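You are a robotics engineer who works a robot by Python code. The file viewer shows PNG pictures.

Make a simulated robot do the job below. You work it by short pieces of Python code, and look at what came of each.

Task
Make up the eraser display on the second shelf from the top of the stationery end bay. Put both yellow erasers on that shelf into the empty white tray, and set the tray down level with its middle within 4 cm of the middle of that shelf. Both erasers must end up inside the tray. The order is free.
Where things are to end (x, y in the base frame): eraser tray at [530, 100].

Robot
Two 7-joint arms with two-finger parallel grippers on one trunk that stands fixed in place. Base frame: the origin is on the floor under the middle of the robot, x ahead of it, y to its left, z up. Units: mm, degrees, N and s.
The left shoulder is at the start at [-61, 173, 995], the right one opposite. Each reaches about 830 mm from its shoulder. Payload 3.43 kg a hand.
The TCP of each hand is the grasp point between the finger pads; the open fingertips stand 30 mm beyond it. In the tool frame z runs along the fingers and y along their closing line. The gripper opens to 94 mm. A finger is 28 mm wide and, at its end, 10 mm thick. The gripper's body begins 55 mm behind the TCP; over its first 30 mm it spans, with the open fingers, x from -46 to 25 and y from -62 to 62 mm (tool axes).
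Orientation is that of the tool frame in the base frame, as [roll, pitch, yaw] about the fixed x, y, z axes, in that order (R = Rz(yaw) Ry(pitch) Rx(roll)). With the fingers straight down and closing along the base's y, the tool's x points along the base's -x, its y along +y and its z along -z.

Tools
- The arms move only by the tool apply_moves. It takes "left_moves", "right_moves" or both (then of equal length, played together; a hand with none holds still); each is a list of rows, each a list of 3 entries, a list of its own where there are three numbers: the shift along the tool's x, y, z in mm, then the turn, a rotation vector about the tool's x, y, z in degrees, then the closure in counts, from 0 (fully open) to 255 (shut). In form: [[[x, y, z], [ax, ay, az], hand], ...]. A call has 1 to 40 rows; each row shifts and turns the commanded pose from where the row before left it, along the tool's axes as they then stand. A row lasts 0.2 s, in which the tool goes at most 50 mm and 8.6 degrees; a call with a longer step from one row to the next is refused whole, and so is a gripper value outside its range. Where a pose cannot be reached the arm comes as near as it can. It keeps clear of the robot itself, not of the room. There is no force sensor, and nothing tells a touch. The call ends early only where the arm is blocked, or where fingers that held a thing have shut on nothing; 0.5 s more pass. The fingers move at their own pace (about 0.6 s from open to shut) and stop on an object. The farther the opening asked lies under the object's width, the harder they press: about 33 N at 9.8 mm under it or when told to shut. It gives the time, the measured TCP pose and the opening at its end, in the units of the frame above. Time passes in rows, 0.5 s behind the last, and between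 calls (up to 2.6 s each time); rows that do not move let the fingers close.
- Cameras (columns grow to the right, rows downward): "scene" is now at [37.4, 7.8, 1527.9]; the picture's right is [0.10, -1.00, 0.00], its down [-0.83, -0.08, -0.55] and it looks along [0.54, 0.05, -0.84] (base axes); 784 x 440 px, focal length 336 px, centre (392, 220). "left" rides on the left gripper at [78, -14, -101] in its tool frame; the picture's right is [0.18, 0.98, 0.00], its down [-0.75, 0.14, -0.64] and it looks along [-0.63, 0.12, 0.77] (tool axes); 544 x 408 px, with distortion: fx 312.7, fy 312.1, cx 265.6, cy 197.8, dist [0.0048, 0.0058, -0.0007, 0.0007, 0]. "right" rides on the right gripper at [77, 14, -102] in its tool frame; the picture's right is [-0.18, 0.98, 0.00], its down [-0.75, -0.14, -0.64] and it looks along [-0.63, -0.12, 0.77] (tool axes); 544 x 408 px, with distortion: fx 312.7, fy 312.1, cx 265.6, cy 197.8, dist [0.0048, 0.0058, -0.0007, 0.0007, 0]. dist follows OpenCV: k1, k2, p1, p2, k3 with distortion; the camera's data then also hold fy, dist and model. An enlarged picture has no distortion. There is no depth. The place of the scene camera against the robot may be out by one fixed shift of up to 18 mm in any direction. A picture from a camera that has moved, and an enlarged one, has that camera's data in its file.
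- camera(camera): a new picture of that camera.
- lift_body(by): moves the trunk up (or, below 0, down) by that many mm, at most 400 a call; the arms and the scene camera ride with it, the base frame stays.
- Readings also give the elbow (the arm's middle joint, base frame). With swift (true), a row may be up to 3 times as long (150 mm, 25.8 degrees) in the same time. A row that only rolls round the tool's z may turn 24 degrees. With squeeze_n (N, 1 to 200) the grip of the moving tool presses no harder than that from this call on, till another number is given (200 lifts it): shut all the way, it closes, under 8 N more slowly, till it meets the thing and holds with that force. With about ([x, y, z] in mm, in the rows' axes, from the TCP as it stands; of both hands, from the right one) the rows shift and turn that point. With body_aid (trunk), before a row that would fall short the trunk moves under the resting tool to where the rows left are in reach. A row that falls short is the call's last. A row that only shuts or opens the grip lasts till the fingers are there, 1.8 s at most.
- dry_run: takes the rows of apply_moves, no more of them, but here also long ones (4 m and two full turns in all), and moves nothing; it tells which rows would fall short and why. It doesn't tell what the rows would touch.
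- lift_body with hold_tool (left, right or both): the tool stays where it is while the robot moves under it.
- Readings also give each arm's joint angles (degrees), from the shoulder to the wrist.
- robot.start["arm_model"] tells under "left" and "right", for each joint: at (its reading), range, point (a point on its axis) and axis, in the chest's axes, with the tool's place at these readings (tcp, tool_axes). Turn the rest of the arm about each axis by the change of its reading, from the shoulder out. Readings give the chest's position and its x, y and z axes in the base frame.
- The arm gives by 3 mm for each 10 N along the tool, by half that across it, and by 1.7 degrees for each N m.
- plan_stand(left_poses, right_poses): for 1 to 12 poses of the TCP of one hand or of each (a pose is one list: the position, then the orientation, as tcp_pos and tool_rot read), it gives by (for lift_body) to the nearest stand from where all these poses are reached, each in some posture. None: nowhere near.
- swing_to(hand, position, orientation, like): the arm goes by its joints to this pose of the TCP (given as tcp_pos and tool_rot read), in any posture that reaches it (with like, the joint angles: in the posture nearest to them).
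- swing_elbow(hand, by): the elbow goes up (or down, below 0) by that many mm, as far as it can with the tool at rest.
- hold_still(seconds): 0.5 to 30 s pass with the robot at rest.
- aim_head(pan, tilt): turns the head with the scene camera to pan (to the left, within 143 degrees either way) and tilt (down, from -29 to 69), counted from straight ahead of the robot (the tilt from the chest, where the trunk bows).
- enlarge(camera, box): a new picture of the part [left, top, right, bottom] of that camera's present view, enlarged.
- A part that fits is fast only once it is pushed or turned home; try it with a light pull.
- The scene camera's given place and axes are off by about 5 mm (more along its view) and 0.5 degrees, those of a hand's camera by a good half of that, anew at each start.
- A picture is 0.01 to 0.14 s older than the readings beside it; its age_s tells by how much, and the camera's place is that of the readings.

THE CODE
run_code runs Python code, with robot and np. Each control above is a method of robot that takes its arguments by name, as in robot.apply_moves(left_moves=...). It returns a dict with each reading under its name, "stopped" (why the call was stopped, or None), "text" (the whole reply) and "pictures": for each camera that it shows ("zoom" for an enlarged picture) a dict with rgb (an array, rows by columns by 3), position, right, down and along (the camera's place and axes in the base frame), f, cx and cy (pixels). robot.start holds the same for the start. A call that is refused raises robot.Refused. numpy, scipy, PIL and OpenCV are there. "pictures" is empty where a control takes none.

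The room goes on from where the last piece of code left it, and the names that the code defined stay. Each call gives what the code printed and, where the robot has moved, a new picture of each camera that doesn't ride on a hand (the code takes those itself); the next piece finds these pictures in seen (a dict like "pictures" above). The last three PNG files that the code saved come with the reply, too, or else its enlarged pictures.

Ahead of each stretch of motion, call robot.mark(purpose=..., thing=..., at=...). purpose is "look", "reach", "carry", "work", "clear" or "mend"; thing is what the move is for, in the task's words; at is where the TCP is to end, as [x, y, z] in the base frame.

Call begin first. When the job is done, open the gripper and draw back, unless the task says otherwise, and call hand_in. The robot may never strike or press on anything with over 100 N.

Request:
begin()

```text
The code runs in /workdir/runs/start0.
clock: 0.0
left_tcp_pos: [308.2, 192.1, 1146.0]
left_tool_rot: [180.0, 0.0, -179.9]
left_finger_gap: 93.7
left_joint angles: [-17.9, 1.4, 3.7, 82.2, -21.9, 95.2, 17.7]
left_elbow: [25.8, 269.7, 1292.9]
right_tcp_pos: [283.2, -91.8, 1205.1]
right_tool_rot: [180.0, 0.0, 180.0]
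right_finger_gap: 93.7
right_joint angles: [-36.2, 7.8, 4.9, 71.4, -22.3, 106.4, 34.2]
right_elbow: [50.0, -235.4, 1294.6]
trunk travel left (down, up): [-272.0, 63.0]
chest position: [-90.7, 0.6, 999.2]
chest axes: [[0.9888, -0.0002, -0.1494], [0.0002, 1.0, 0.0], [0.1494, 0.0, 0.9888]]
head pan, tilt: [5.5, 57.0]
at 0 s; pictures: scene
```

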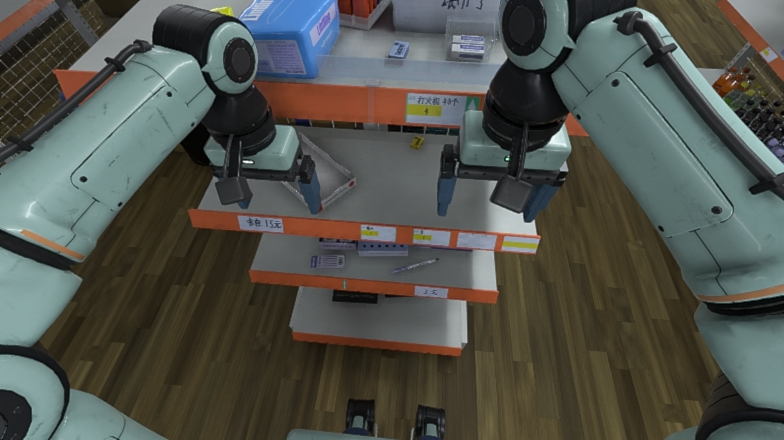

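```python
from PIL import Image
import cv2, json
s=robot.start
print(s.keys())
print({k:v for k,v in s.items() if k not in('pictures','text')})
def info(p): return {k:v for k,v in p.items() if k!='rgb'}
print(info(s['pictures']['scene']))
def save(p,name,scale=1):
    im=Image.fromarray(np.asarray(p['rgb']).astype(np.uint8))
    if scale!=1: im=im.resize((int(im.width*scale),int(im.height*scale)),Image.LANCZOS)
    im.save(name)
L0=robot.camera(camera='left')['pictures']['left'];R0=robot.camera(camera='right')['pictures']['right']
Z0=robot.enlarge(camera='scene',box=[170,60,570,285])['pictures']['zoom']
print(info(L0),info(R0),info(Z0),Z0['rgb'].shape)
save(L0,'L0.png',2);save(R0,'R0.png',2);save(Z0,'Z0.png')
```

```text
dict_keys(['stopped', 'text', 'clock', 'left_tcp_pos', 'left_tool_rot', 'left_finger_gap', 'left_joint angles', 'left_elbow', 'right_tcp_pos', 'right_tool_rot', 'right_finger_gap', 'right_joint angles', 'right_elbow', 'trunk travel left (down, up)', 'chest position', 'chest axes', 'head pan, tilt', 'pictures', 'arm_model'])
{'stopped': None, 'clock': 0.0, 'left_tcp_pos': [308.2, 192.1, 1146.0], 'left_tool_rot': [180.0, 0.0, -179.9], 'left_finger_gap': 93.7, 'left_joint angles': [-17.9, 1.4, 3.7, 82.2, -21.9, 95.2, 17.7], 'left_elbow': [25.8, 269.7, 1292.9], 'right_tcp_pos': [283.2, -91.8, 1205.1], 'right_tool_rot': [180.0, 0.0, 180.0], 'right_finger_gap': 93.7, 'right_joint angles': [-36.2, 7.8, 4.9, 71.4, -22.3, 106.4, 34.2], 'right_elbow': [50.0, -235.4, 1294.6], 'trunk travel left (down, up)': [-272.0, 63.0], 'chest position': [-90.7, 0.6, 999.2], 'chest axes': [[0.9888, -0.0002, -0.1494], [0.0002, 1.0, 0.0], [0.1494, 0.0, 0.9888]], 'head pan, tilt': [5.5, 57.0], 'arm_model': {'left': {'at': [-17.88, 1.36, 3.66, 82.17, -21.91, 95.17, 17.74], 'range':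 [[-129.0, 129.0], [-84.0, 118.0], [-147.0, 147.0], [2.0, 147.0], [-164.0, 164.0], [-115.0, 115.0], [-172.0, 172.0]], 'point': [[30.0, 119.2, -148.5], [30.0, 173.4, 0.0], [32.2, 205.9, 91.1], [70.3, 269.2, 307.3], [154.6, 253.8, 361.9], [341.7, 192.4, 408.6], [352.1, 192.3, 339.4]], 'axis': [[0.0, 0.3429, 0.9394], [0.307, 0.894, -0.3263], [-0.0226, -0.336, -0.9416], [0.3671, 0.8733, -0.3204], [-0.9243, 0.3038, -0.2309], [0.3016, 0.9523, 0.0456], [-0.1495, 0.0, 0.9888]], 'slides': [False, False, False, False, False, False, False], 'tcp': [372.3, 192.3, 205.9], 'tool_axes': [[-0.9888, 0.0003, -0.1495], [0.0003, 1.0, 0.0], [0.1495, 0.0, -0.9888]]}, 'right': {'at': [-36.18, 7.8, 4.88, 71.35, -22.33, 106.39, 34.21], 'range': [[-129.0, 129.0], [-84.0, 118.0], [-147.0, 147.0], [2.0, 147.0], [-164.0, 164.0], [-115.0, 115.0], [-172.0, 172.0]], 'point': [[30.0, -119.2, -148.5], [30.0, -173.4, 0.0], [40.6, -199.0, 92.7], [91.8, -235.3, 312.3], [157.7, -200.3, 381.3], [308.0, -91.2, 461.8], [318.5, -91.2, 392.6]], 'axis': [[0.0, 0.3429, -0.9394], [-0.5904, 0.7582, 0.2768], [0.1096, -0.2644, 0.9582], [-0.6562, 0.7048, 0.2696], [0.7424, 0.5392, 0.3976], [-0.5558, 0.8271, -0.0839], [0.1494, 0.0002, -0.9888]], 'slides': [False, False, False, False, False, False, False], 'tcp': [338.6, -91.2, 259.1], 'tool_axes': [[-0.9888, 0.0002, -0.1494], [0.0002, 1.0, 0.0002], [0.1494, 0.0002, -0.9888]]}}}
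{'position': array([  37.4,    7.8, 1527.9]), 'right': array([ 0.095 , -0.9955,  0.    ]), 'down': array([-0.8347, -0.0797, -0.545 ]), 'along': array([ 0.5425,  0.0518, -0.8385]), 'f': 336.5, 'cx': 392.0, 'cy': 220.0, 'age_s': 0.073}
{'position': array([ 230. ,  177.9, 1248. ]), 'right': array([-0.1828,  0.9832,  0.001 ]), 'down': array([0.7534, 0.1394, 0.6426]), 'along': array([ 0.6316,  0.1183, -0.7663]), 'f': 312.7, 'cx': 265.6, 'cy': 197.8, 'fy': 312.1, 'dist': array([ 0.0048,  0.0058, -0.0007,  0.0007,  0.    ]), 'model': 'radial', 'age_s': 0.077} {'position': array([ 204.9,  -76.5, 1305.5]), 'right': array([ 1.850e-01,  9.827e-01, -3.000e-04]), 'down': array([ 0.7536, -0.1417,  0.6419]), 'along': array([ 0.6308, -0.1191, -0.7668]), 'f': 312.7, 'cx': 265.6, 'cy': 197.8, 'fy': 312.1, 'dist': array([ 0.0048,  0.0058, -0.0007,  0.0007,  0.    ]), 'model': 'radial', 'age_s': 0.065} {'position': array([  37.4,    7.8, 1527.9]), 'right': array([ 0.095 , -0.9955,  0.    ]), 'down': array([-0.8347, -0.0797, -0.545 ]), 'along': array([ 0.5425,  0.0518, -0.8385]), 'f': 658.0, 'cx': 435.0, 'cy': 312.9, 'age_s': 0.073} (440, 784, 3)
at 0 s; pictures: L0.png, R0.png, Z0.png
```

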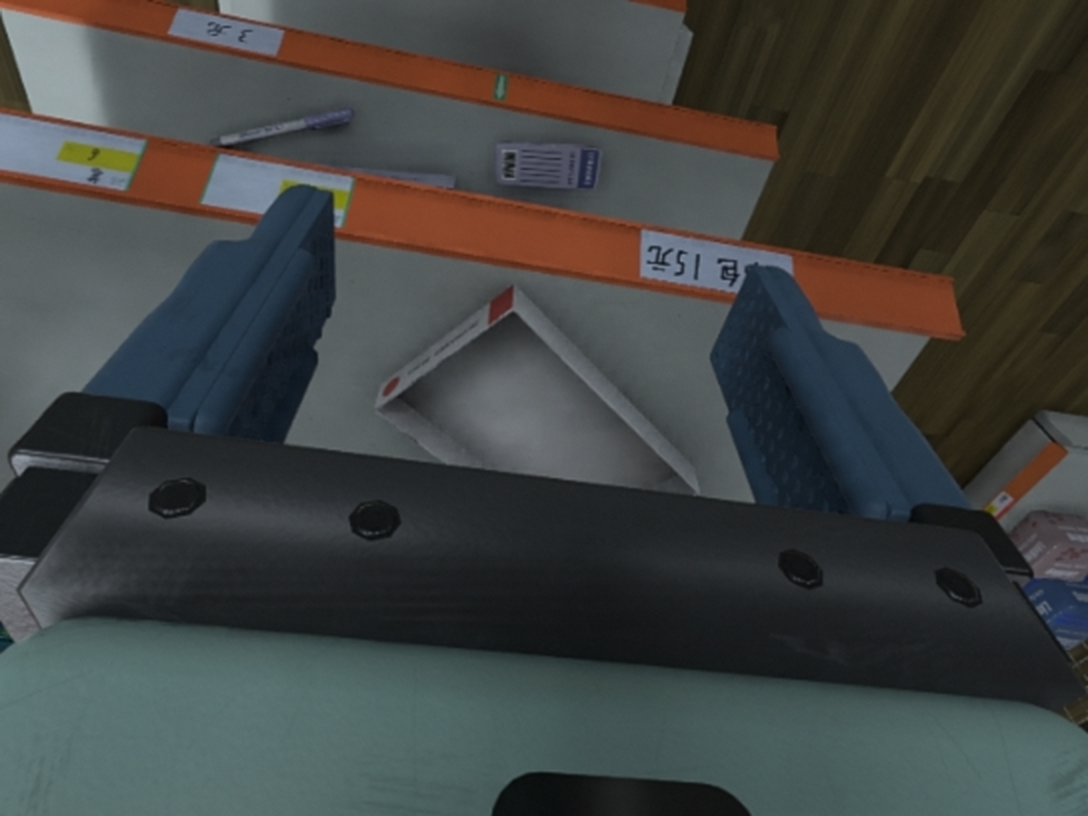

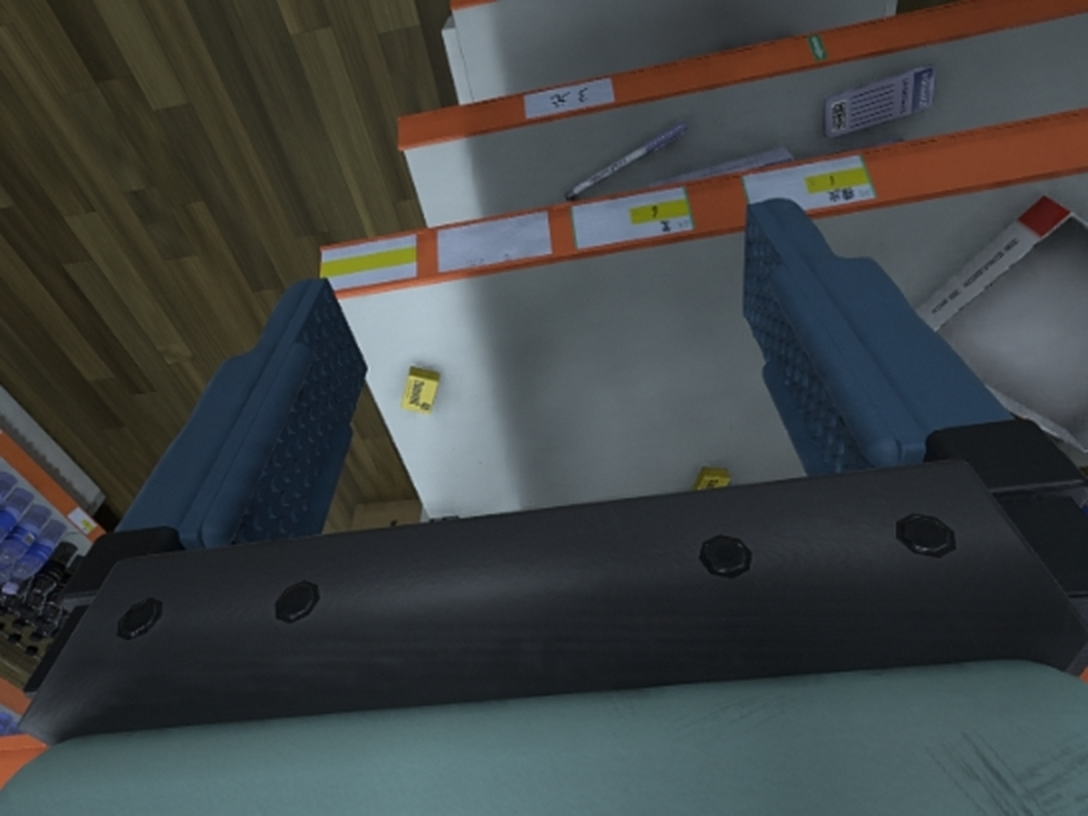

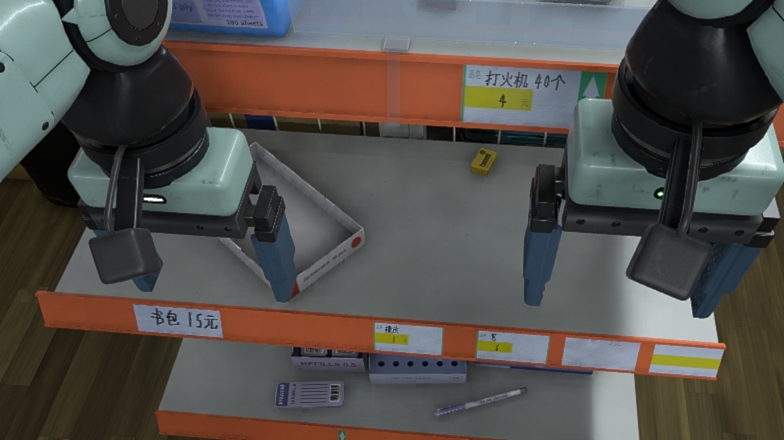

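```python
def zoom(cam,box): return robot.enlarge(camera=cam,box=box)['pictures']['zoom']
Zs1=zoom('scene',[270,120,440,230]); Zl1=zoom('left',[170,120,370,270]); Zr1=zoom('right',[384,60,544,240])
for n,p in(('Zs1',Zs1),('Zl1',Zl1),('Zr1',Zr1)):
    print(n,p['rgb'].shape,info(p)); save(p,n+'.png',2 if n!='Zs1' else 1.5)
```

```text
Zs1 (440, 784, 3) {'position': array([  37.4,    7.8, 1527.9]), 'right': array([ 0.095 , -0.9955,  0.    ]), 'down': array([-0.8347, -0.0797, -0.545 ]), 'along': array([ 0.5425,  0.0518, -0.8385]), 'f': 1346.0, 'cx': 540.0, 'cy': 400.0, 'age_s': 0.073}
Zl1 (410, 544, 3) {'position': array([ 230. ,  177.9, 1248. ]), 'right': array([-0.1828,  0.9832,  0.001 ]), 'down': array([0.7534, 0.1394, 0.6426]), 'along': array([ 0.6316,  0.1183, -0.7663]), 'f': 851.3, 'cx': 260.1, 'cy': 212.1, 'age_s': 0.077}
Zr1 (410, 544, 3) {'position': array([ 204.9,  -76.5, 1305.5]), 'right': array([ 1.850e-01,  9.827e-01, -3.000e-04]), 'down': array([ 0.7536, -0.1417,  0.6419]), 'along': array([ 0.6308, -0.1191, -0.7668]), 'f': 712.5, 'cx': -95.5, 'cy': 313.2, 'age_s': 0.065}
at 0 s; pictures: Zs1.png, Zl1.png, Zr1.png
```

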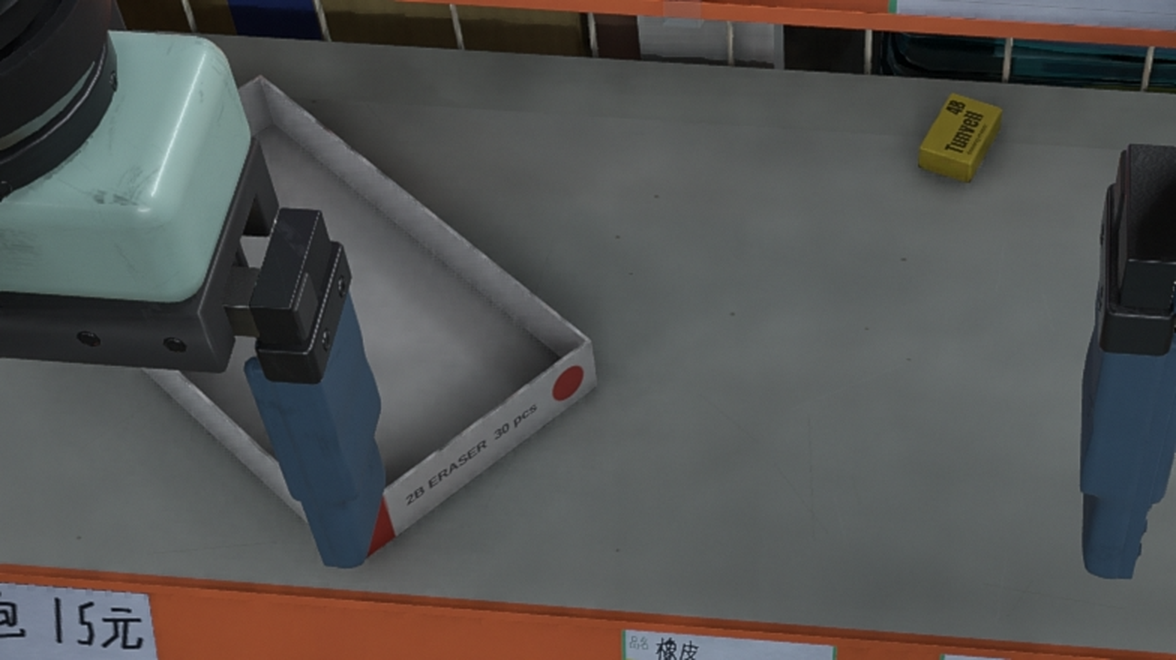

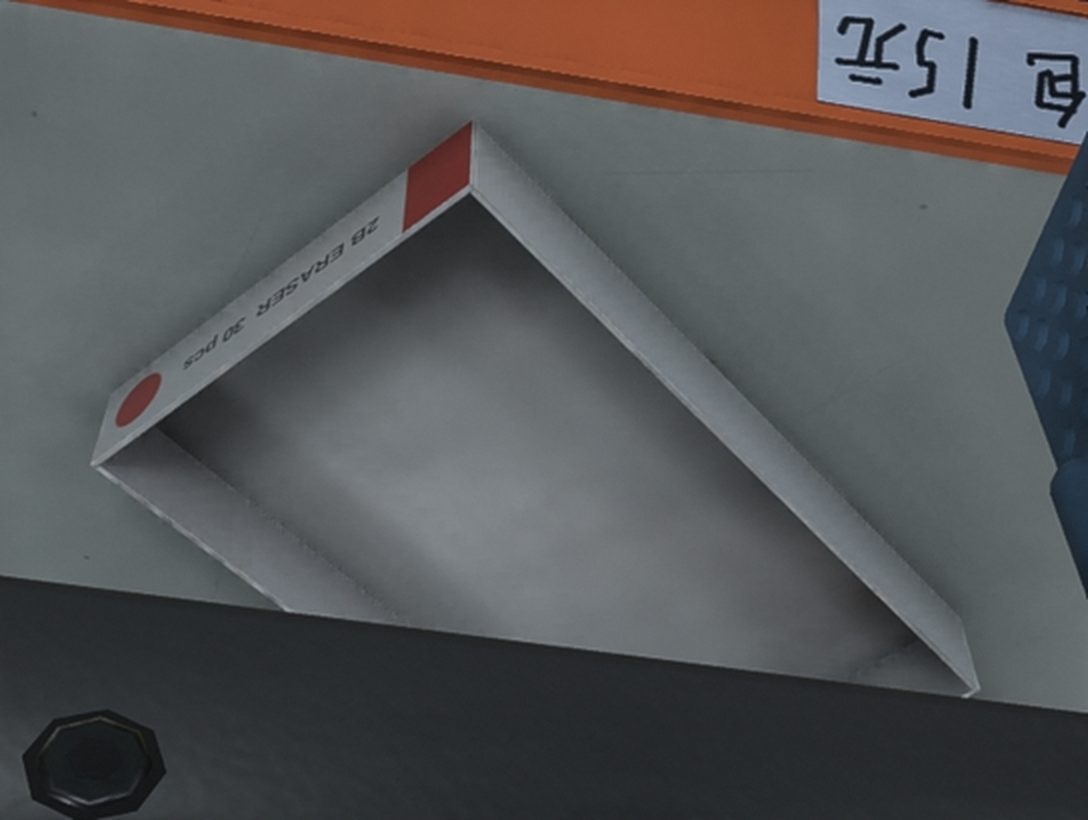

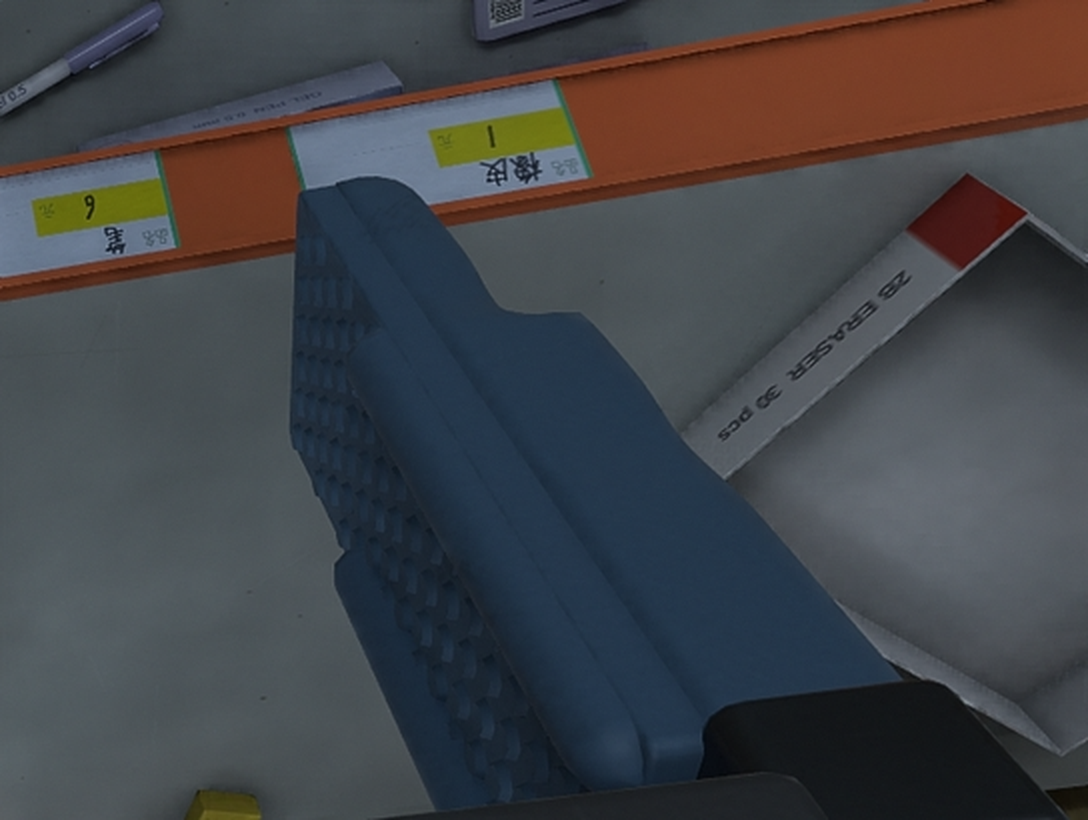

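```python
def ray(p,u,v):
    fy=p.get('fy',p['f'])
    x=(u-p['cx'])/p['f'];y=(v-p['cy'])/fy
    if 'dist' in p and p['dist'] is not None:
        K=np.array([[p['f'],0,p['cx']],[0,fy,p['cy']],[0,0,1.]])
        x,y=cv2.undistortPoints(np.array([[[u,v]]],float),K,np.array(p['dist'],float))[0,0]
    d=np.array(p['along'])+x*np.array(p['right'])+y*np.array(p['down'])
    return np.array(p['position'],float),d/np.linalg.norm(d)
def tri(*obs):
    A=np.zeros((3,3));b=np.zeros(3);rs=[ray(*o) for o in obs]
    for o,d in rs:
        M=np.eye(3)-np.outer(d,d);A+=M;b+=M@o
    X=np.linalg.solve(A,b)
    return X.round(1),[round(float(np.linalg.norm(np.cross(X-o,d))),1) for o,d in rs]
def onz(p,u,v,z):
    o,d=ray(p,u,v);return (o+d*(z-o[2])/d[2]).round(1)
def onx(p,u,v,x):
    o,d=ray(p,u,v);return (o+d*(x-o[0])/d[0]).round(1)
def proj(p,X):
    q=np.array(X,float)-p['position'];z=q@p['along']
    return np.array([p['cx']+p['f']*(q@p['right'])/z,p['cy']+p.get('fy',p['f'])*(q@p['down'])/z])
print('front corner bottom',tri((Zl1,472/2,121/2),(Zr1,967/2,174/2)))
print('front corner top',tri((Zl1,471/2,187/2),(Zr1,1028/2,214/2)))
print('red b',tri((Zl1,409/2,169/2),(Zr1,907/2,228/2),(Zs1,395/1.5,536/1.5)))
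print('red t',tri((Zl1,403/2,233/2),(Zr1,961/2,270/2)))
print('right corner top',tri((Zl1,93/2,465/2),(Zs1,591/1.5,340/1.5)))
print('right corner bot',tri((Zl1,110/2,396/2),(Zs1,597/1.5,386/1.5)))
print('back corner top',tri((Zr1,1060/2,752/2),(Zs1,260/1.5,76/1.5)))
Zs2=zoom('scene',[340,40,510,150]); Zr2=zoom('right',[140,100,300,220]); Zs3=zoom('scene',[400,195,570,305])
for n,p in(('Zs2',Zs2),('Zr2',Zr2),('Zs3',Zs3)):
    print(n,p['rgb'].shape,info(p)); save(p,n+'.png',2 if n[1]!='s' else 1.5)
```

```text
front corner bottom (array([411.7, 201.5, 932.3]), [1.3, 1.3])
front corner top (array([412.4, 202. , 956.9]), [1.2, 1.2])
red b (array([426.9, 191.1, 935.4]), [4.1, 2.4, 6.2])
red t (array([425.9, 190.1, 956.8]), [1.3, 1.3])
right corner top (array([500.3, 130.9, 963.8]), [5.3, 5.3])
right corner bot (array([496.9, 130.5, 942.5]), [4.8, 4.8])
back corner top (array([643.5, 293.7, 947.2]), [3.4, 3.4])
Zs2 (440, 784, 3) {'position': array([  37.4,    7.8, 1527.9]), 'right': array([ 0.095 , -0.9955,  0.    ]), 'down': array([-0.8347, -0.0797, -0.545 ]), 'along': array([ 0.5425,  0.0518, -0.8385]), 'f': 1346.0, 'cx': 260.0, 'cy': 720.0, 'age_s': 0.073}
Zr2 (410, 544, 3) {'position': array([ 204.9,  -76.5, 1305.5]), 'right': array([ 1.850e-01,  9.827e-01, -3.000e-04]), 'down': array([ 0.7536, -0.1417,  0.6419]), 'along': array([ 0.6308, -0.1191, -0.7668]), 'f': 1063.4, 'cx': 426.9, 'cy': 333.3, 'age_s': 0.065}
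Zs3 (440, 784, 3) {'position': array([  37.4,    7.8, 1527.9]), 'right': array([ 0.095 , -0.9955,  0.    ]), 'down': array([-0.8347, -0.0797, -0.545 ]), 'along': array([ 0.5425,  0.0518, -0.8385]), 'f': 1346.0, 'cx': 20.0, 'cy': 100.0, 'age_s': 0.073}
at 0 s; pictures: Zs2.png, Zr2.png, Zs3.png
```

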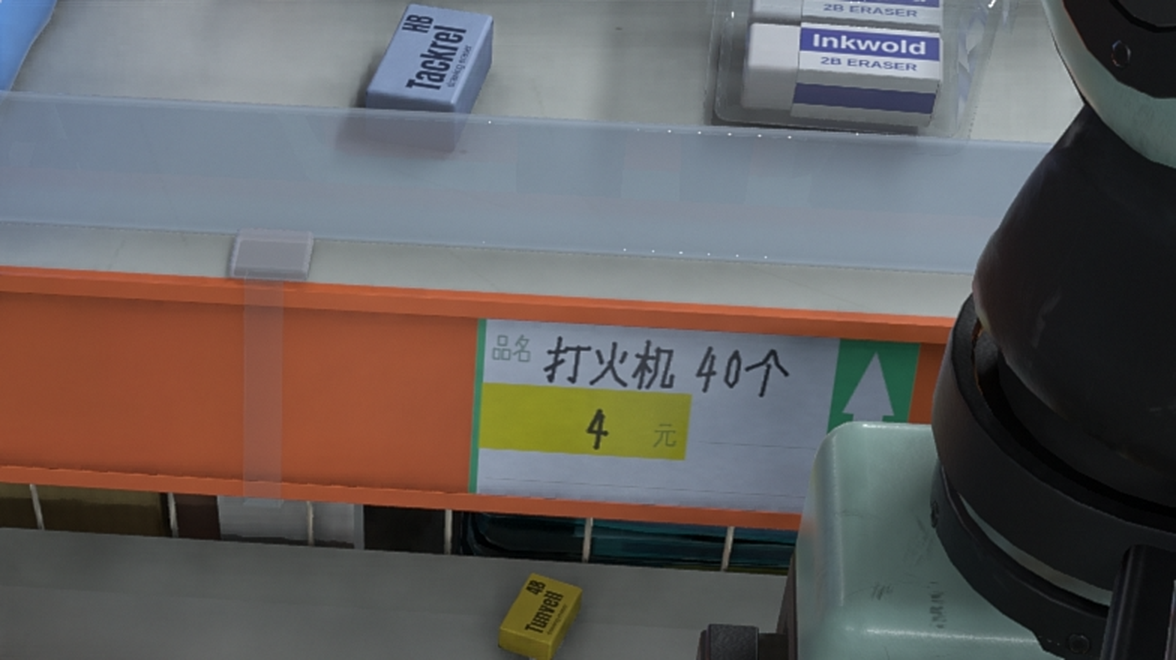

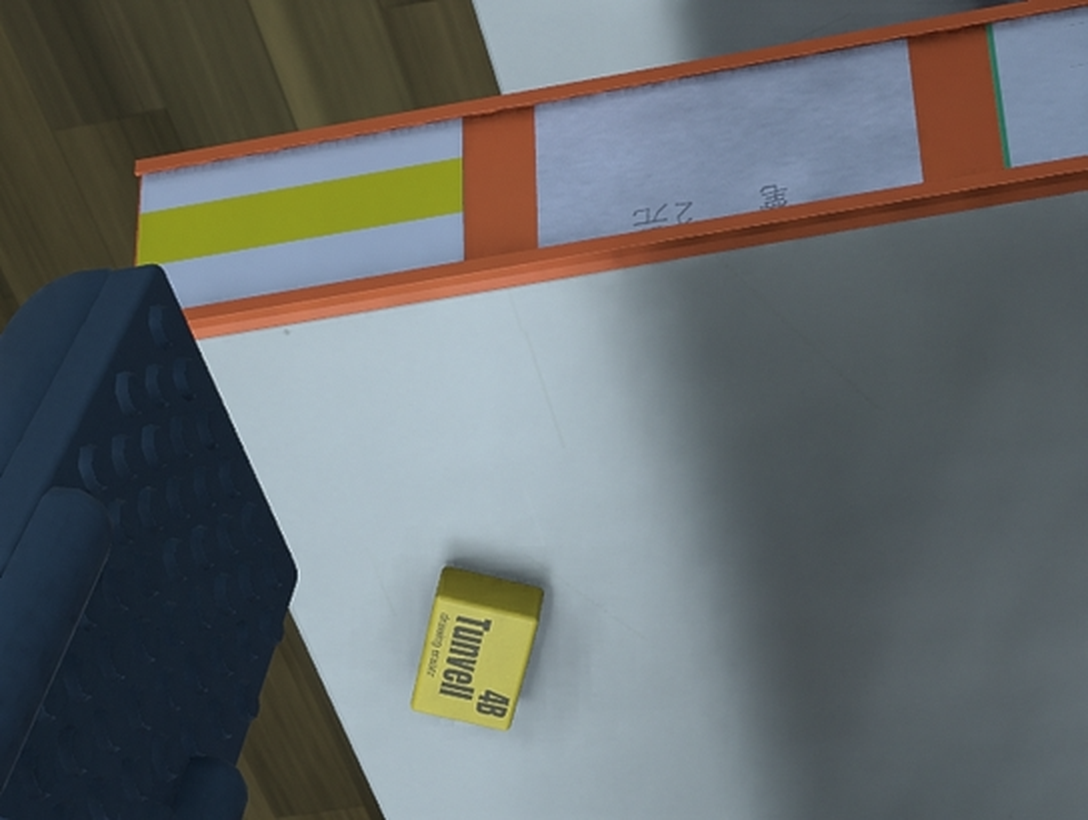

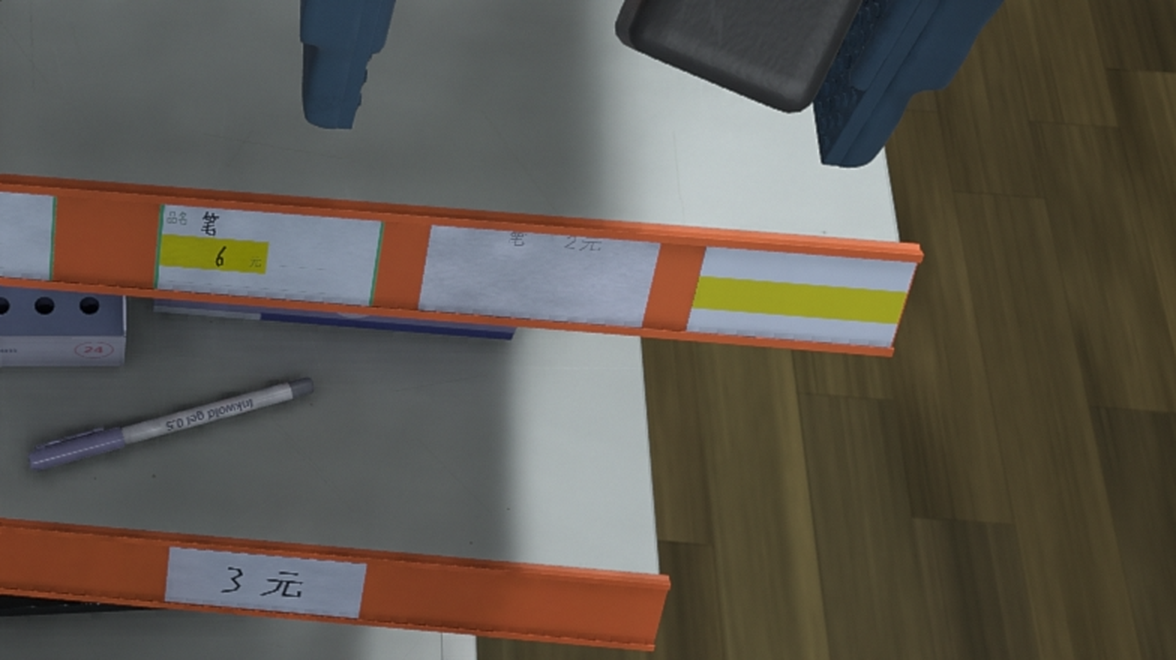

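```python
S0=robot.start['pictures']['scene']
print('rail right bottom',tri((Zr2,136/2,160/2),(Zs3,892/1.5,356/1.5)))
print('yellow label tl',tri((Zr2,463/2,212/2),(Zs3,699/1.5,277/1.5)))
print('yellow label bl',tri((Zr2,462/2,158/2),(Zs3,692/1.5,307/1.5)))
print('2yuan tr',tri((Zr2,538/2,246/2),(Zs3,660/1.5,243/1.5)))
print('2yuan tl',tri((Zr2,921/2,183/2),(Zs3,430/1.5,226/1.5)))
print('2yuan bl',tri((Zr2,907/2,40/2),(Zs3,418/1.5,309/1.5)))
print('dot',tri((Zr2,287/2,331/2),(Zs3,824/1.5,231/1.5)))
print('15 tr',tri((Zl1,817/2,100/2),(Zs1,149/1.5,594/1.5)))
print('dot',tri((Zl1,923/2,207/2),(Zs1,79/1.5,537/1.5)))
print('dot',tri((Zl1,34/2,114/2),(Zs1,617/1.5,550/1.5),(Zr1,602/2,283/2)),tri((Zl1,34/2,114/2),(Zr1,602/2,283/2)))
print('dot',tri((Zl1,87/2,557/2),(Zs1,630/1.5,274/1.5)))
print('rail left top',tri((L0,964/2,335/2),(S0,189,210)),tri((L0,951/2,277/2),(S0,193,226)))
for z in (932,):
    print('back edge',onz(Zs1,230/1.5,36/1.5,z),onz(Zs1,1170/1.5,93/1.5,z))
    print('front edge',onz(Zs1,0,565/1.5,z),onz(Zs1,1170/1.5,652/1.5,z))
    print('right edge',onz(R0,368/2,380/2,z),onz(R0,430/2,520/2,z))
    print('left edge',onz(L0,930/2,338/2,z),onz(L0,892/2,391/2,z))
print('E1 top',[onz(Zr2,u/2,v/2,944) for u,v in[(436,599),(537,618),(509,730),(411,709)]])
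print('E1 bot',[onz(Zr2,u/2,v/2,932) for u,v in[(443,566),(544,587)]])
print('E2 top',[onz(Zs1,u/1.5,v/1.5,944) for u,v in[(919,150),(971,165),(1003,108),(952,93)]])
print('E2 bot',[onz(Zs1,u/1.5,v/1.5,932) for u,v in[(919,167),(969,183)]], [onz(Zr1,u/2,v/2,932) for u,v in[(256,794),(197,790)]])
for x in (385,420,450,480):
    print(x,'top shelf',onx(S0,54,70,x),onx(S0,66,97,x),onx(Zs2,400/1.5,285/1.5,x),onx(Zs2,400/1.5,505/1.5,x),onx(S0,587,135,x))
Zs4=zoom('scene',[30,0,330,170]);Zs5=zoom('scene',[484,0,784,170]); save(Zs4,'a.png',1.5);save(Zs5,'b.png',1.5);save(S0,'c.png',2)
```

```text
rail right bottom (array([ 344.9, -227.2,  975.1]), [0.8, 0.8])
yellow label tl (array([ 351.8, -165.1, 1001.4]), [2.0, 2.0])
yellow label bl (array([ 348.7, -166.2,  988.5]), [2.0, 2.0])
2yuan tr (array([ 352.7, -150.4, 1016.4]), [2.9, 2.9])
2yuan tl (array([391.6, -95.4, 947. ]), [4.7, 4.7])
2yuan bl (array([371.2, -94.3, 927.9]), [4.1, 4.1])
dot (array([ 343.1, -183.8, 1046.4]), [0.3, 0.3])
15 tr (array([368.6, 254.8, 983.6]), [3.0, 3.0])
dot (array([ 370.2,  269.6, 1011.5]), [3.0, 3.0])
dot (array([428.6, 111.7, 935. ]), [4.3, 6.3, 2.4]) (array([427.3, 110.5, 931.6]), [1.4, 1.4])
dot (array([556.2, 126.3, 938. ]), [5.3, 5.3])
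rail left top (array([387.9, 459.5, 955.1]), [4.7, 4.7]) (array([364.3, 450.5, 932.5]), [5.3, 5.3])
back edge [687.2 320.4 932. ] [690.5 -82.  932. ]
front edge [410.3 333.1 932. ] [413.4 -81.5 932. ]
right edge [ 473.9 -254.   932. ] [ 644.1 -255.7  932. ]
left edge [401.1 457.6 932. ] [443.8 457.9 932. ]
E1 top [array([ 466.9, -217.8,  944. ]), array([ 476. , -197.8,  944. ]), array([ 506.3, -213.2,  944. ]), array([ 496.1, -233.1,  944. ])]
E1 bot [array([ 467. , -218.1,  932. ]), array([ 476.8, -197.9,  932. ])]
E2 top [array([634.9,  20.7, 944. ]), array([ 6.285e+02, -6.000e-01,  9.440e+02]), array([662.1, -12. , 944. ]), array([668.9,   9.3, 944. ])]
E2 bot [array([637.4,  20.3, 932. ]), array([ 6.304e+02, -5.000e-01,  9.320e+02])] [array([624.9,  16.7, 932. ]), array([618.5,  -5.3, 932. ])]
385 top shelf [ 385.   469.2 1275.2] [ 385.   488.7 1233.8] [ 385.    39.  1279.1] [ 385.    38.8 1223.7] [ 385.  -209.3 1226.6]
420 top shelf [ 420.   515.6 1249.7] [ 420.   537.1 1204.2] [ 420.    42.1 1254. ] [ 420.    41.9 1193. ] [ 420.  -231.2 1196.2]
450 top shelf [ 450.   555.4 1227.9] [ 450.   578.7 1178.8] [ 450.    44.8 1232.6] [ 450.    44.6 1166.8] [ 450.  -249.9 1170.2]
480 top shelf [ 480.   595.3 1206.1] [ 480.   620.2 1153.4] [ 480.    47.5 1211.1] [ 480.    47.2 1140.5] [ 480.  -268.7 1144.2]
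at 0 s; pictures: a.png, b.png, c.png
```

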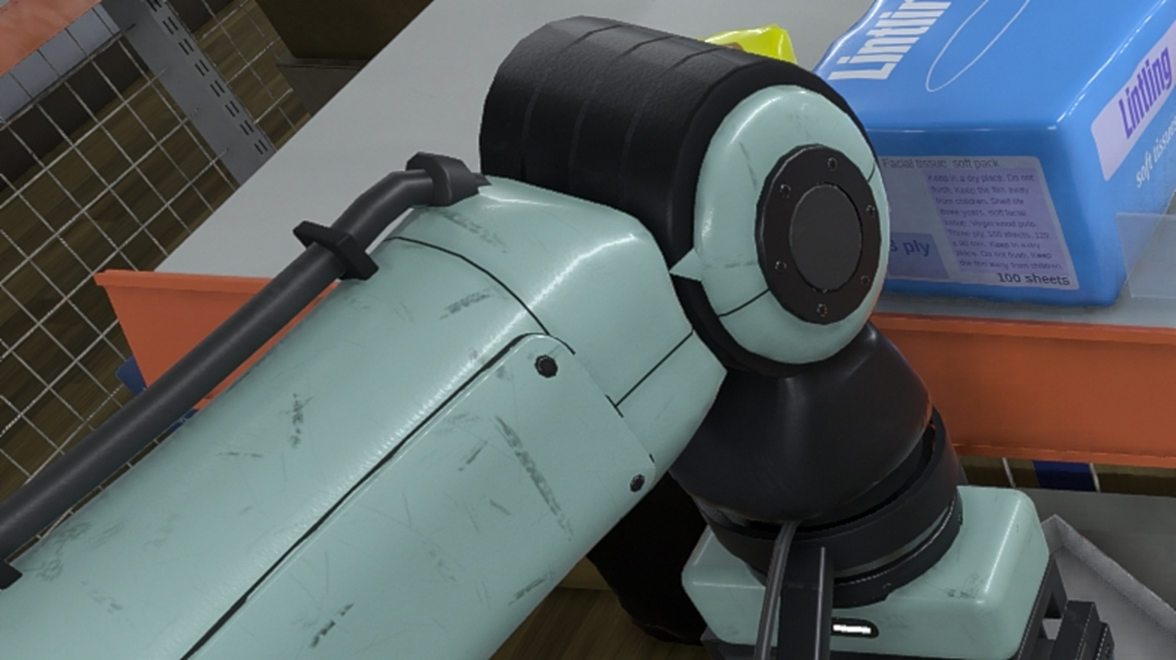

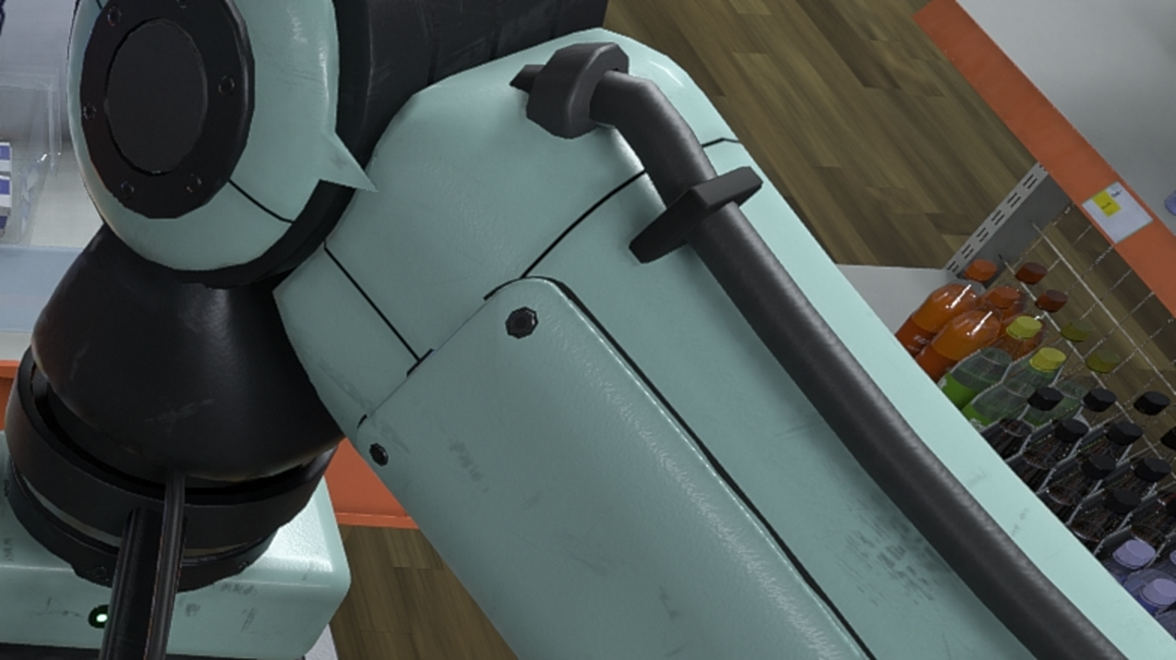

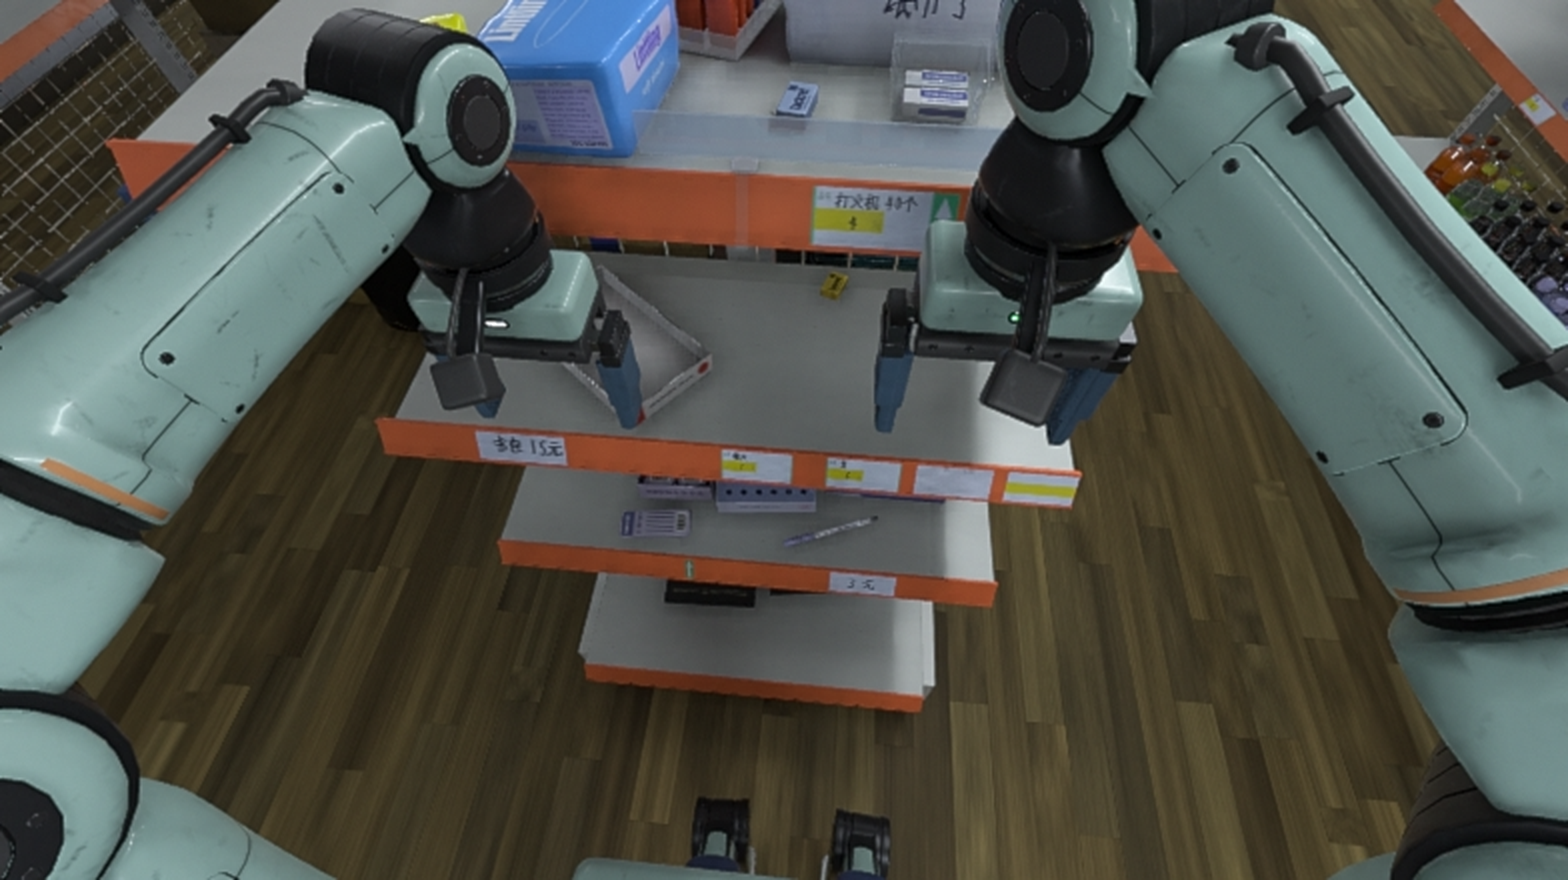

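```python
from scipy.spatial.transform import Rotation as Rot
def Rm(rpy): return Rot.from_euler('xyz',rpy,degrees=True).as_matrix()
def rpy(R): return Rot.from_matrix(R).as_euler('xyz',degrees=True)
Fl1=zoom('left',[60,80,240,230]);Fl2=zoom('left',[320,120,500,270]); Zc=zoom('scene',[420,90,600,235])
save(Fl1,'a.png',2);save(Fl2,'b.png',2);save(Zc,'c.png',2)
print('tray top',onz(Zl1,471/2,187/2,957),onz(Zl1,93/2,465/2,957),onz(Zl1,979/2,689/2,957),onz(Zr1,1060/2,752/2,957),onz(Zr1,1028/2,214/2,957))
```

```text
tray top [410.9 201.9 957. ] [499.4 129.5 957. ] [535.6 354.8 957. ] [626.6 282.1 957. ] [413.7 202.4 957. ]
at 0 s; pictures: a.png, b.png, c.png
```

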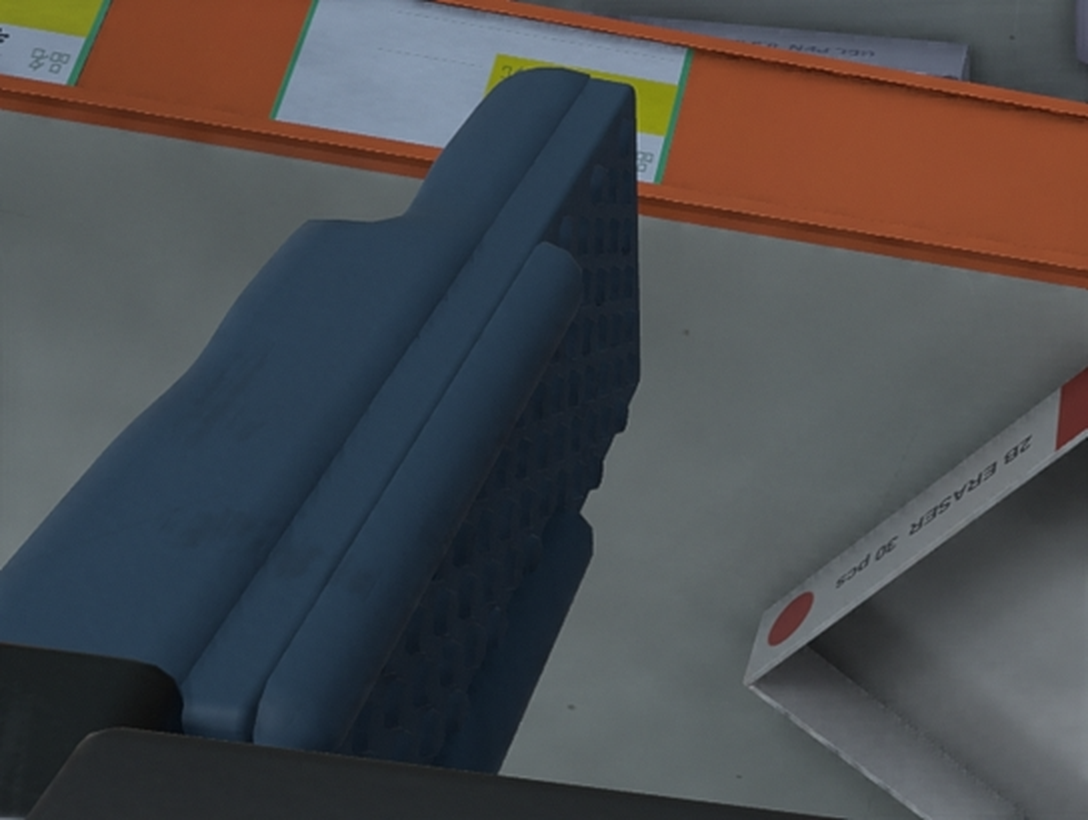

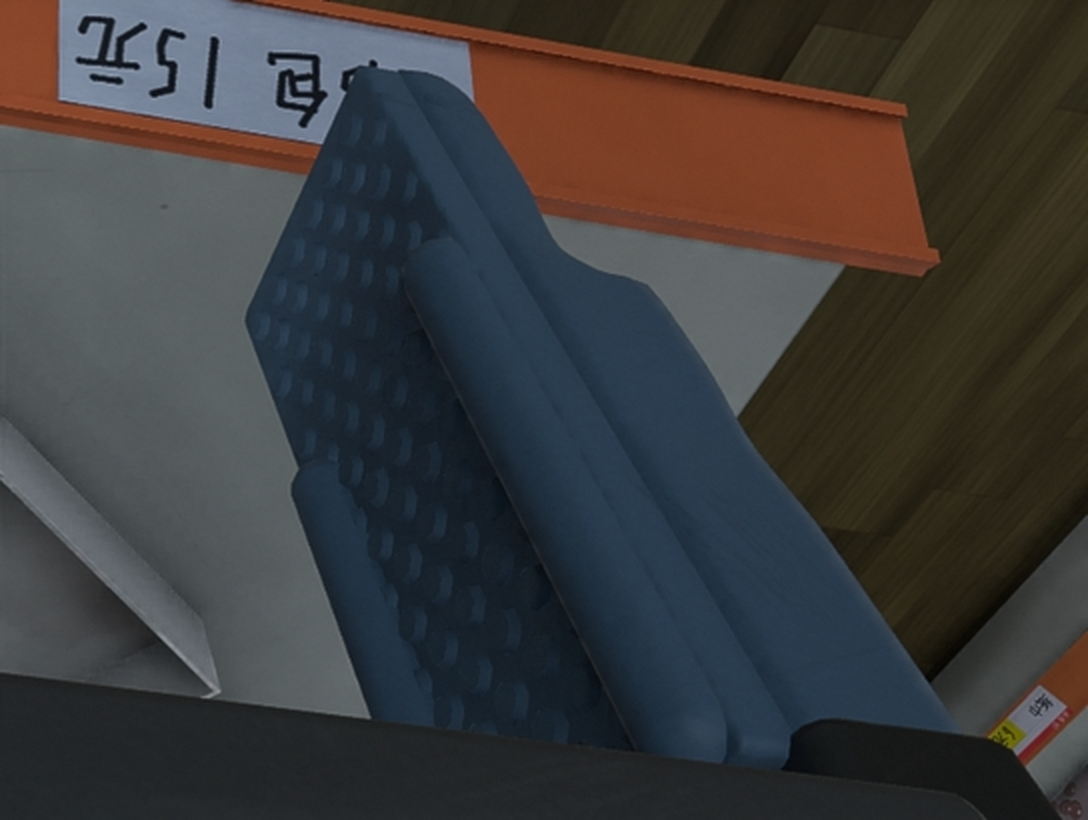

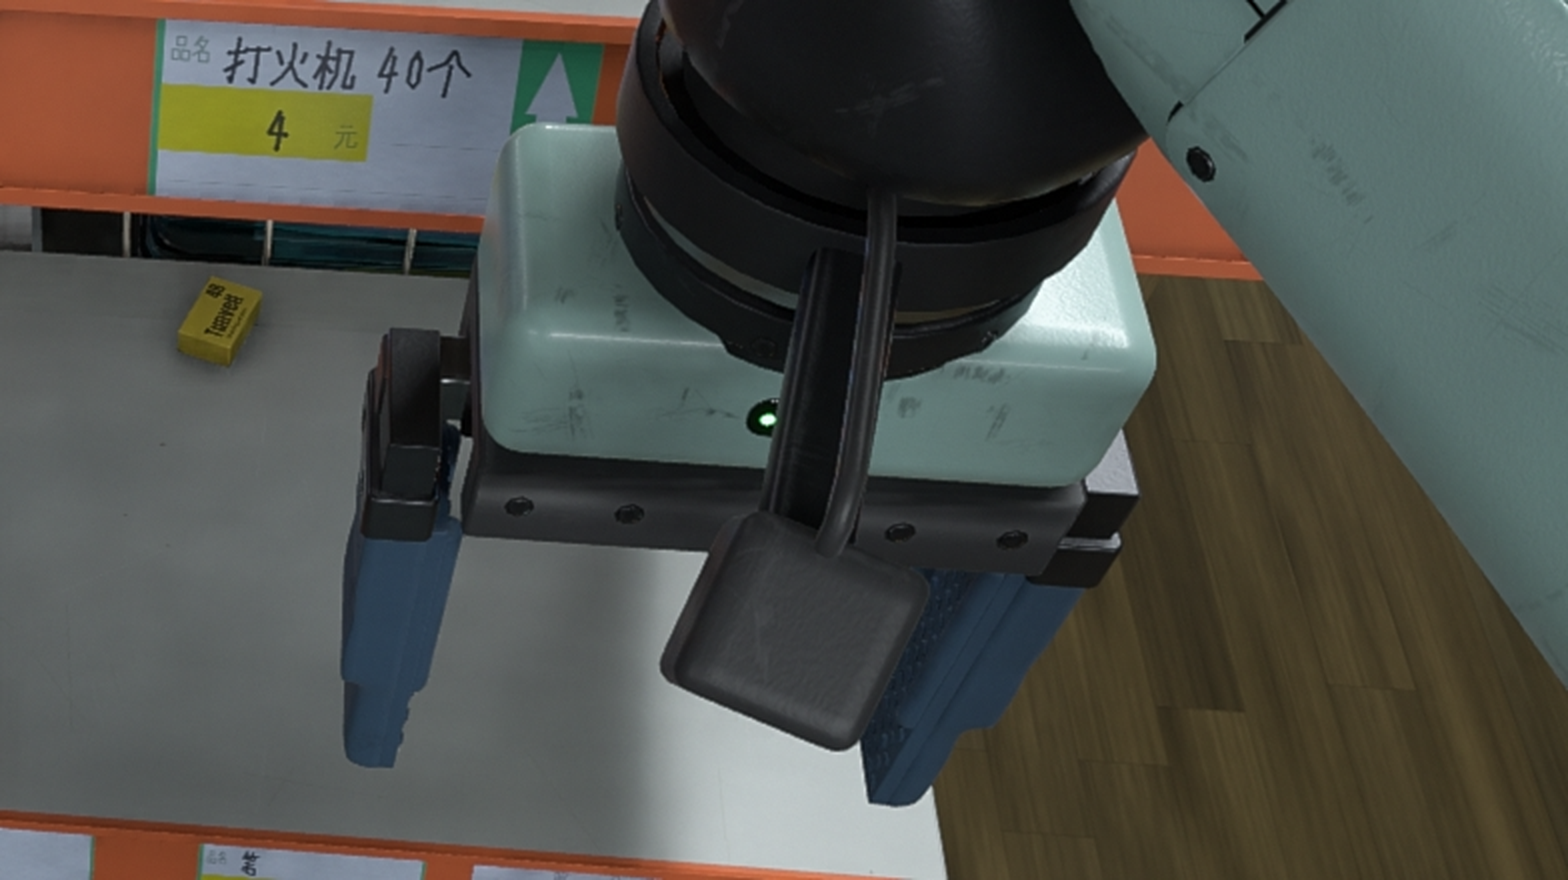

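```python
st=robot.start
def tool_y(p,u,v,y,pos,R):
    o,d=ray(p,u,v);o=R.T@(o-pos);d=R.T@d
    return (o+d*(y-o[1])/d[1]).round(1)
pL=np.array(st['left_tcp_pos']);RL=Rm(st['left_tool_rot']);pR=np.array(st['right_tcp_pos']);RR=Rm(st['right_tool_rot'])
for yy in (47,48):
  print('L -y',tool_y(Fl1,634/2,86/2,-yy,pL,RL),tool_y(Fl1,640/2,382/2,-yy,pL,RL))
  print('L +y',tool_y(Fl2,358/2,68/2,yy,pL,RL),tool_y(Fl2,245/2,320/2,yy,pL,RL))
  print('R +y',tool_y(Zr1,300/2,191/2,yy,pR,RR),tool_y(Zr1,290/2,442/2,yy,pR,RR))
  print('R -y',tool_y(Zr2,160/2,265/2,-yy,pR,RR),tool_y(Zr2,298/2,575/2,-yy,pR,RR))
print(RL.T@(L0['position']-pL),RR.T@(R0['position']-pR))
from scipy.optimize import least_squares
obs=[(onz(Zl1,93/2,465/2,957),Zs1,591/1.5,340/1.5),(onz(Zl1,110/2,396/2,932),Zs1,597/1.5,386/1.5),(onz(Zl1,409/2,169/2,932),Zs1,395/1.5,536/1.5),
(onz(Zr1,1060/2,752/2,957),Zs1,260/1.5,76/1.5),(onz(Zr2,287/2,331/2,932),Zs3,824/1.5,231/1.5),(onz(Zl1,923/2,207/2,932),Zs1,79/1.5,537/1.5),(onz(Zl1,34/2,114/2,932),Zs1,617/1.5,550/1.5),
(onz(Zl1,87/2,557/2,932),Zs1,630/1.5,274/1.5),(onz(Zr1,256/2,794/2,932),Zs1,919/1.5,167/1.5),(onz(Zr1,197/2,790/2,932),Zs1,969/1.5,183/1.5),(onz(Zr1,262/2,698/2,932),Zs1,903/1.5,260/1.5),
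(pR+RR@[11,47.5,30],Zc,394/2,767/2),(pR+RR@[11,-47.5,30],Zc,869/2,802/2)]
def adj(p,x):
    q=dict(p);dR=Rot.from_rotvec(np.radians(x[3:])).as_matrix()
    q['position']=p['position']+x[:3]
    for k in('right','down','along'):q[k]=dR@p[k]
    return q
def res(x): return np.concatenate([proj(adj(p,x),X)-[u,v] for X,p,u,v in obs]+[x[:3]/8,x[3:]/0.25])
f=least_squares(res,np.zeros(6));sx=f.x;print(sx.round(2),f.fun.round(1))
A=lambda p:adj(p,sx)
print('rail2 left top',tri((Fl2,940/2,262/2),(A(S0),188.5,209.5)), 'bottom',tri((Fl2,906/2,104/2),(A(S0),192.5,226.5)))
print('rail top pt',tri((Fl1,656/2,183/2),(Zr1,594/2,178/2)),tri((Fl1,665/2,183/2),(Zr1,594/2,178/2)))
for x in (370,380,390,400):
    print(x,'top shelf',onx(A(Zs4),94/1.5,275/1.5,x),onx(A(Zs2),400/1.5,285/1.5,x),onx(A(Zs2),400/1.5,505/1.5,x))
print('E2 top',[onz(A(Zs1),u/1.5,v/1.5,944) for u,v in[(919,150),(971,165),(1003,108),(952,93)]])
print('back edge',onz(A(Zs1),230/1.5,36/1.5,932),onz(A(Zs1),1170/1.5,93/1.5,932))
def ori(head,tilt):
    # fingers lean by tilt from straight down toward heading
    return Rot.from_euler('z',head,degrees=True).as_matrix()@Rot.from_euler('y',-tilt,degrees=True).as_matrix()@np.diag([-1.,1,-1])
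def pose(p,h,t): return list(map(float,p))+list(map(float,rpy(ori(h,t))))
for t in (25,35,45):
    for hand in('left','right'):
        r=robot.plan_stand(**{hand+'_poses':[pose([625,6,962],-18,t)]});print(t,hand,r['text'])
```

```text
L -y [ 17.1 -47.   32.6] [-11.1 -47.   32.7]
L +y [20.3 47.  25. ] [-5.8 47.  24.7]
R +y [22.3 47.  15.8] [-3.5 47.  16.3]
R -y [ 13.7 -47.   33.6] [-14.4 -47.   33.4]
L -y [ 15.3 -48.   36.7] [-13.8 -48.   36.8]
L +y [19.3 48.  27. ] [-7.2 48.  26.7]
R +y [20.5 48.  19.4] [-6.1 48.  20. ]
R -y [ 12.7 -48.   35.7] [-15.8 -48.   35.6]
[  78.22466456  -14.06349369 -102.        ] [  78.3   15.3 -100.4]
[-0.79 -9.11  0.55  0.3   0.67  0.2 ] [-1.9  2.5 -0.   0.2 -0.4  1.8  2.1 -2.6 -2.7  2.8  0.9  1.8 -1.5  2.6
 -0.3  1.1 -0.5 -2.   1.7 -2.5  1.6 -2.3  2.3 -2.1 -0.9 -1.2 -0.1 -1.1
  0.1  1.2  2.7  0.8]
rail2 left top (array([392.3, 471.2, 939.9]), [0.8, 0.8]) bottom (array([378.2, 481.1, 892.1]), [0.9, 0.9])
rail top pt (array([395.4, 104.1, 929.9]), [1.4, 1.4]) (array([396.5, 105.3, 927.4]), [1.6, 1.6])
370 top shelf [ 370.   452.5 1279.9] [ 370.    31.4 1283.9] [ 370.    31.5 1229.7]
380 top shelf [ 380.   466.1 1272.5] [ 380.    32.3 1276.6] [ 380.    32.5 1220.8]
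390 top shelf [ 390.   479.7 1265. ] [ 390.    33.3 1269.2] [ 390.    33.4 1211.8]
400 top shelf [ 400.   493.3 1257.6] [ 400.    34.3 1261.9] [ 400.    34.4 1202.8]
E2 top [array([620.7,  16.6, 944. ]), array([614.4,  -4.5, 944. ]), array([647.3, -15.6, 944. ]), array([653.9,   5.4, 944. ])]
back edge [672.5 313.9 932. ] [674.9 -84.5 932. ]
25 left by: None
25 right by: None
35 left by: None
35 right by: None
45 left by: 0.0
45 right by: None
at 0 s; pictures: scene
```

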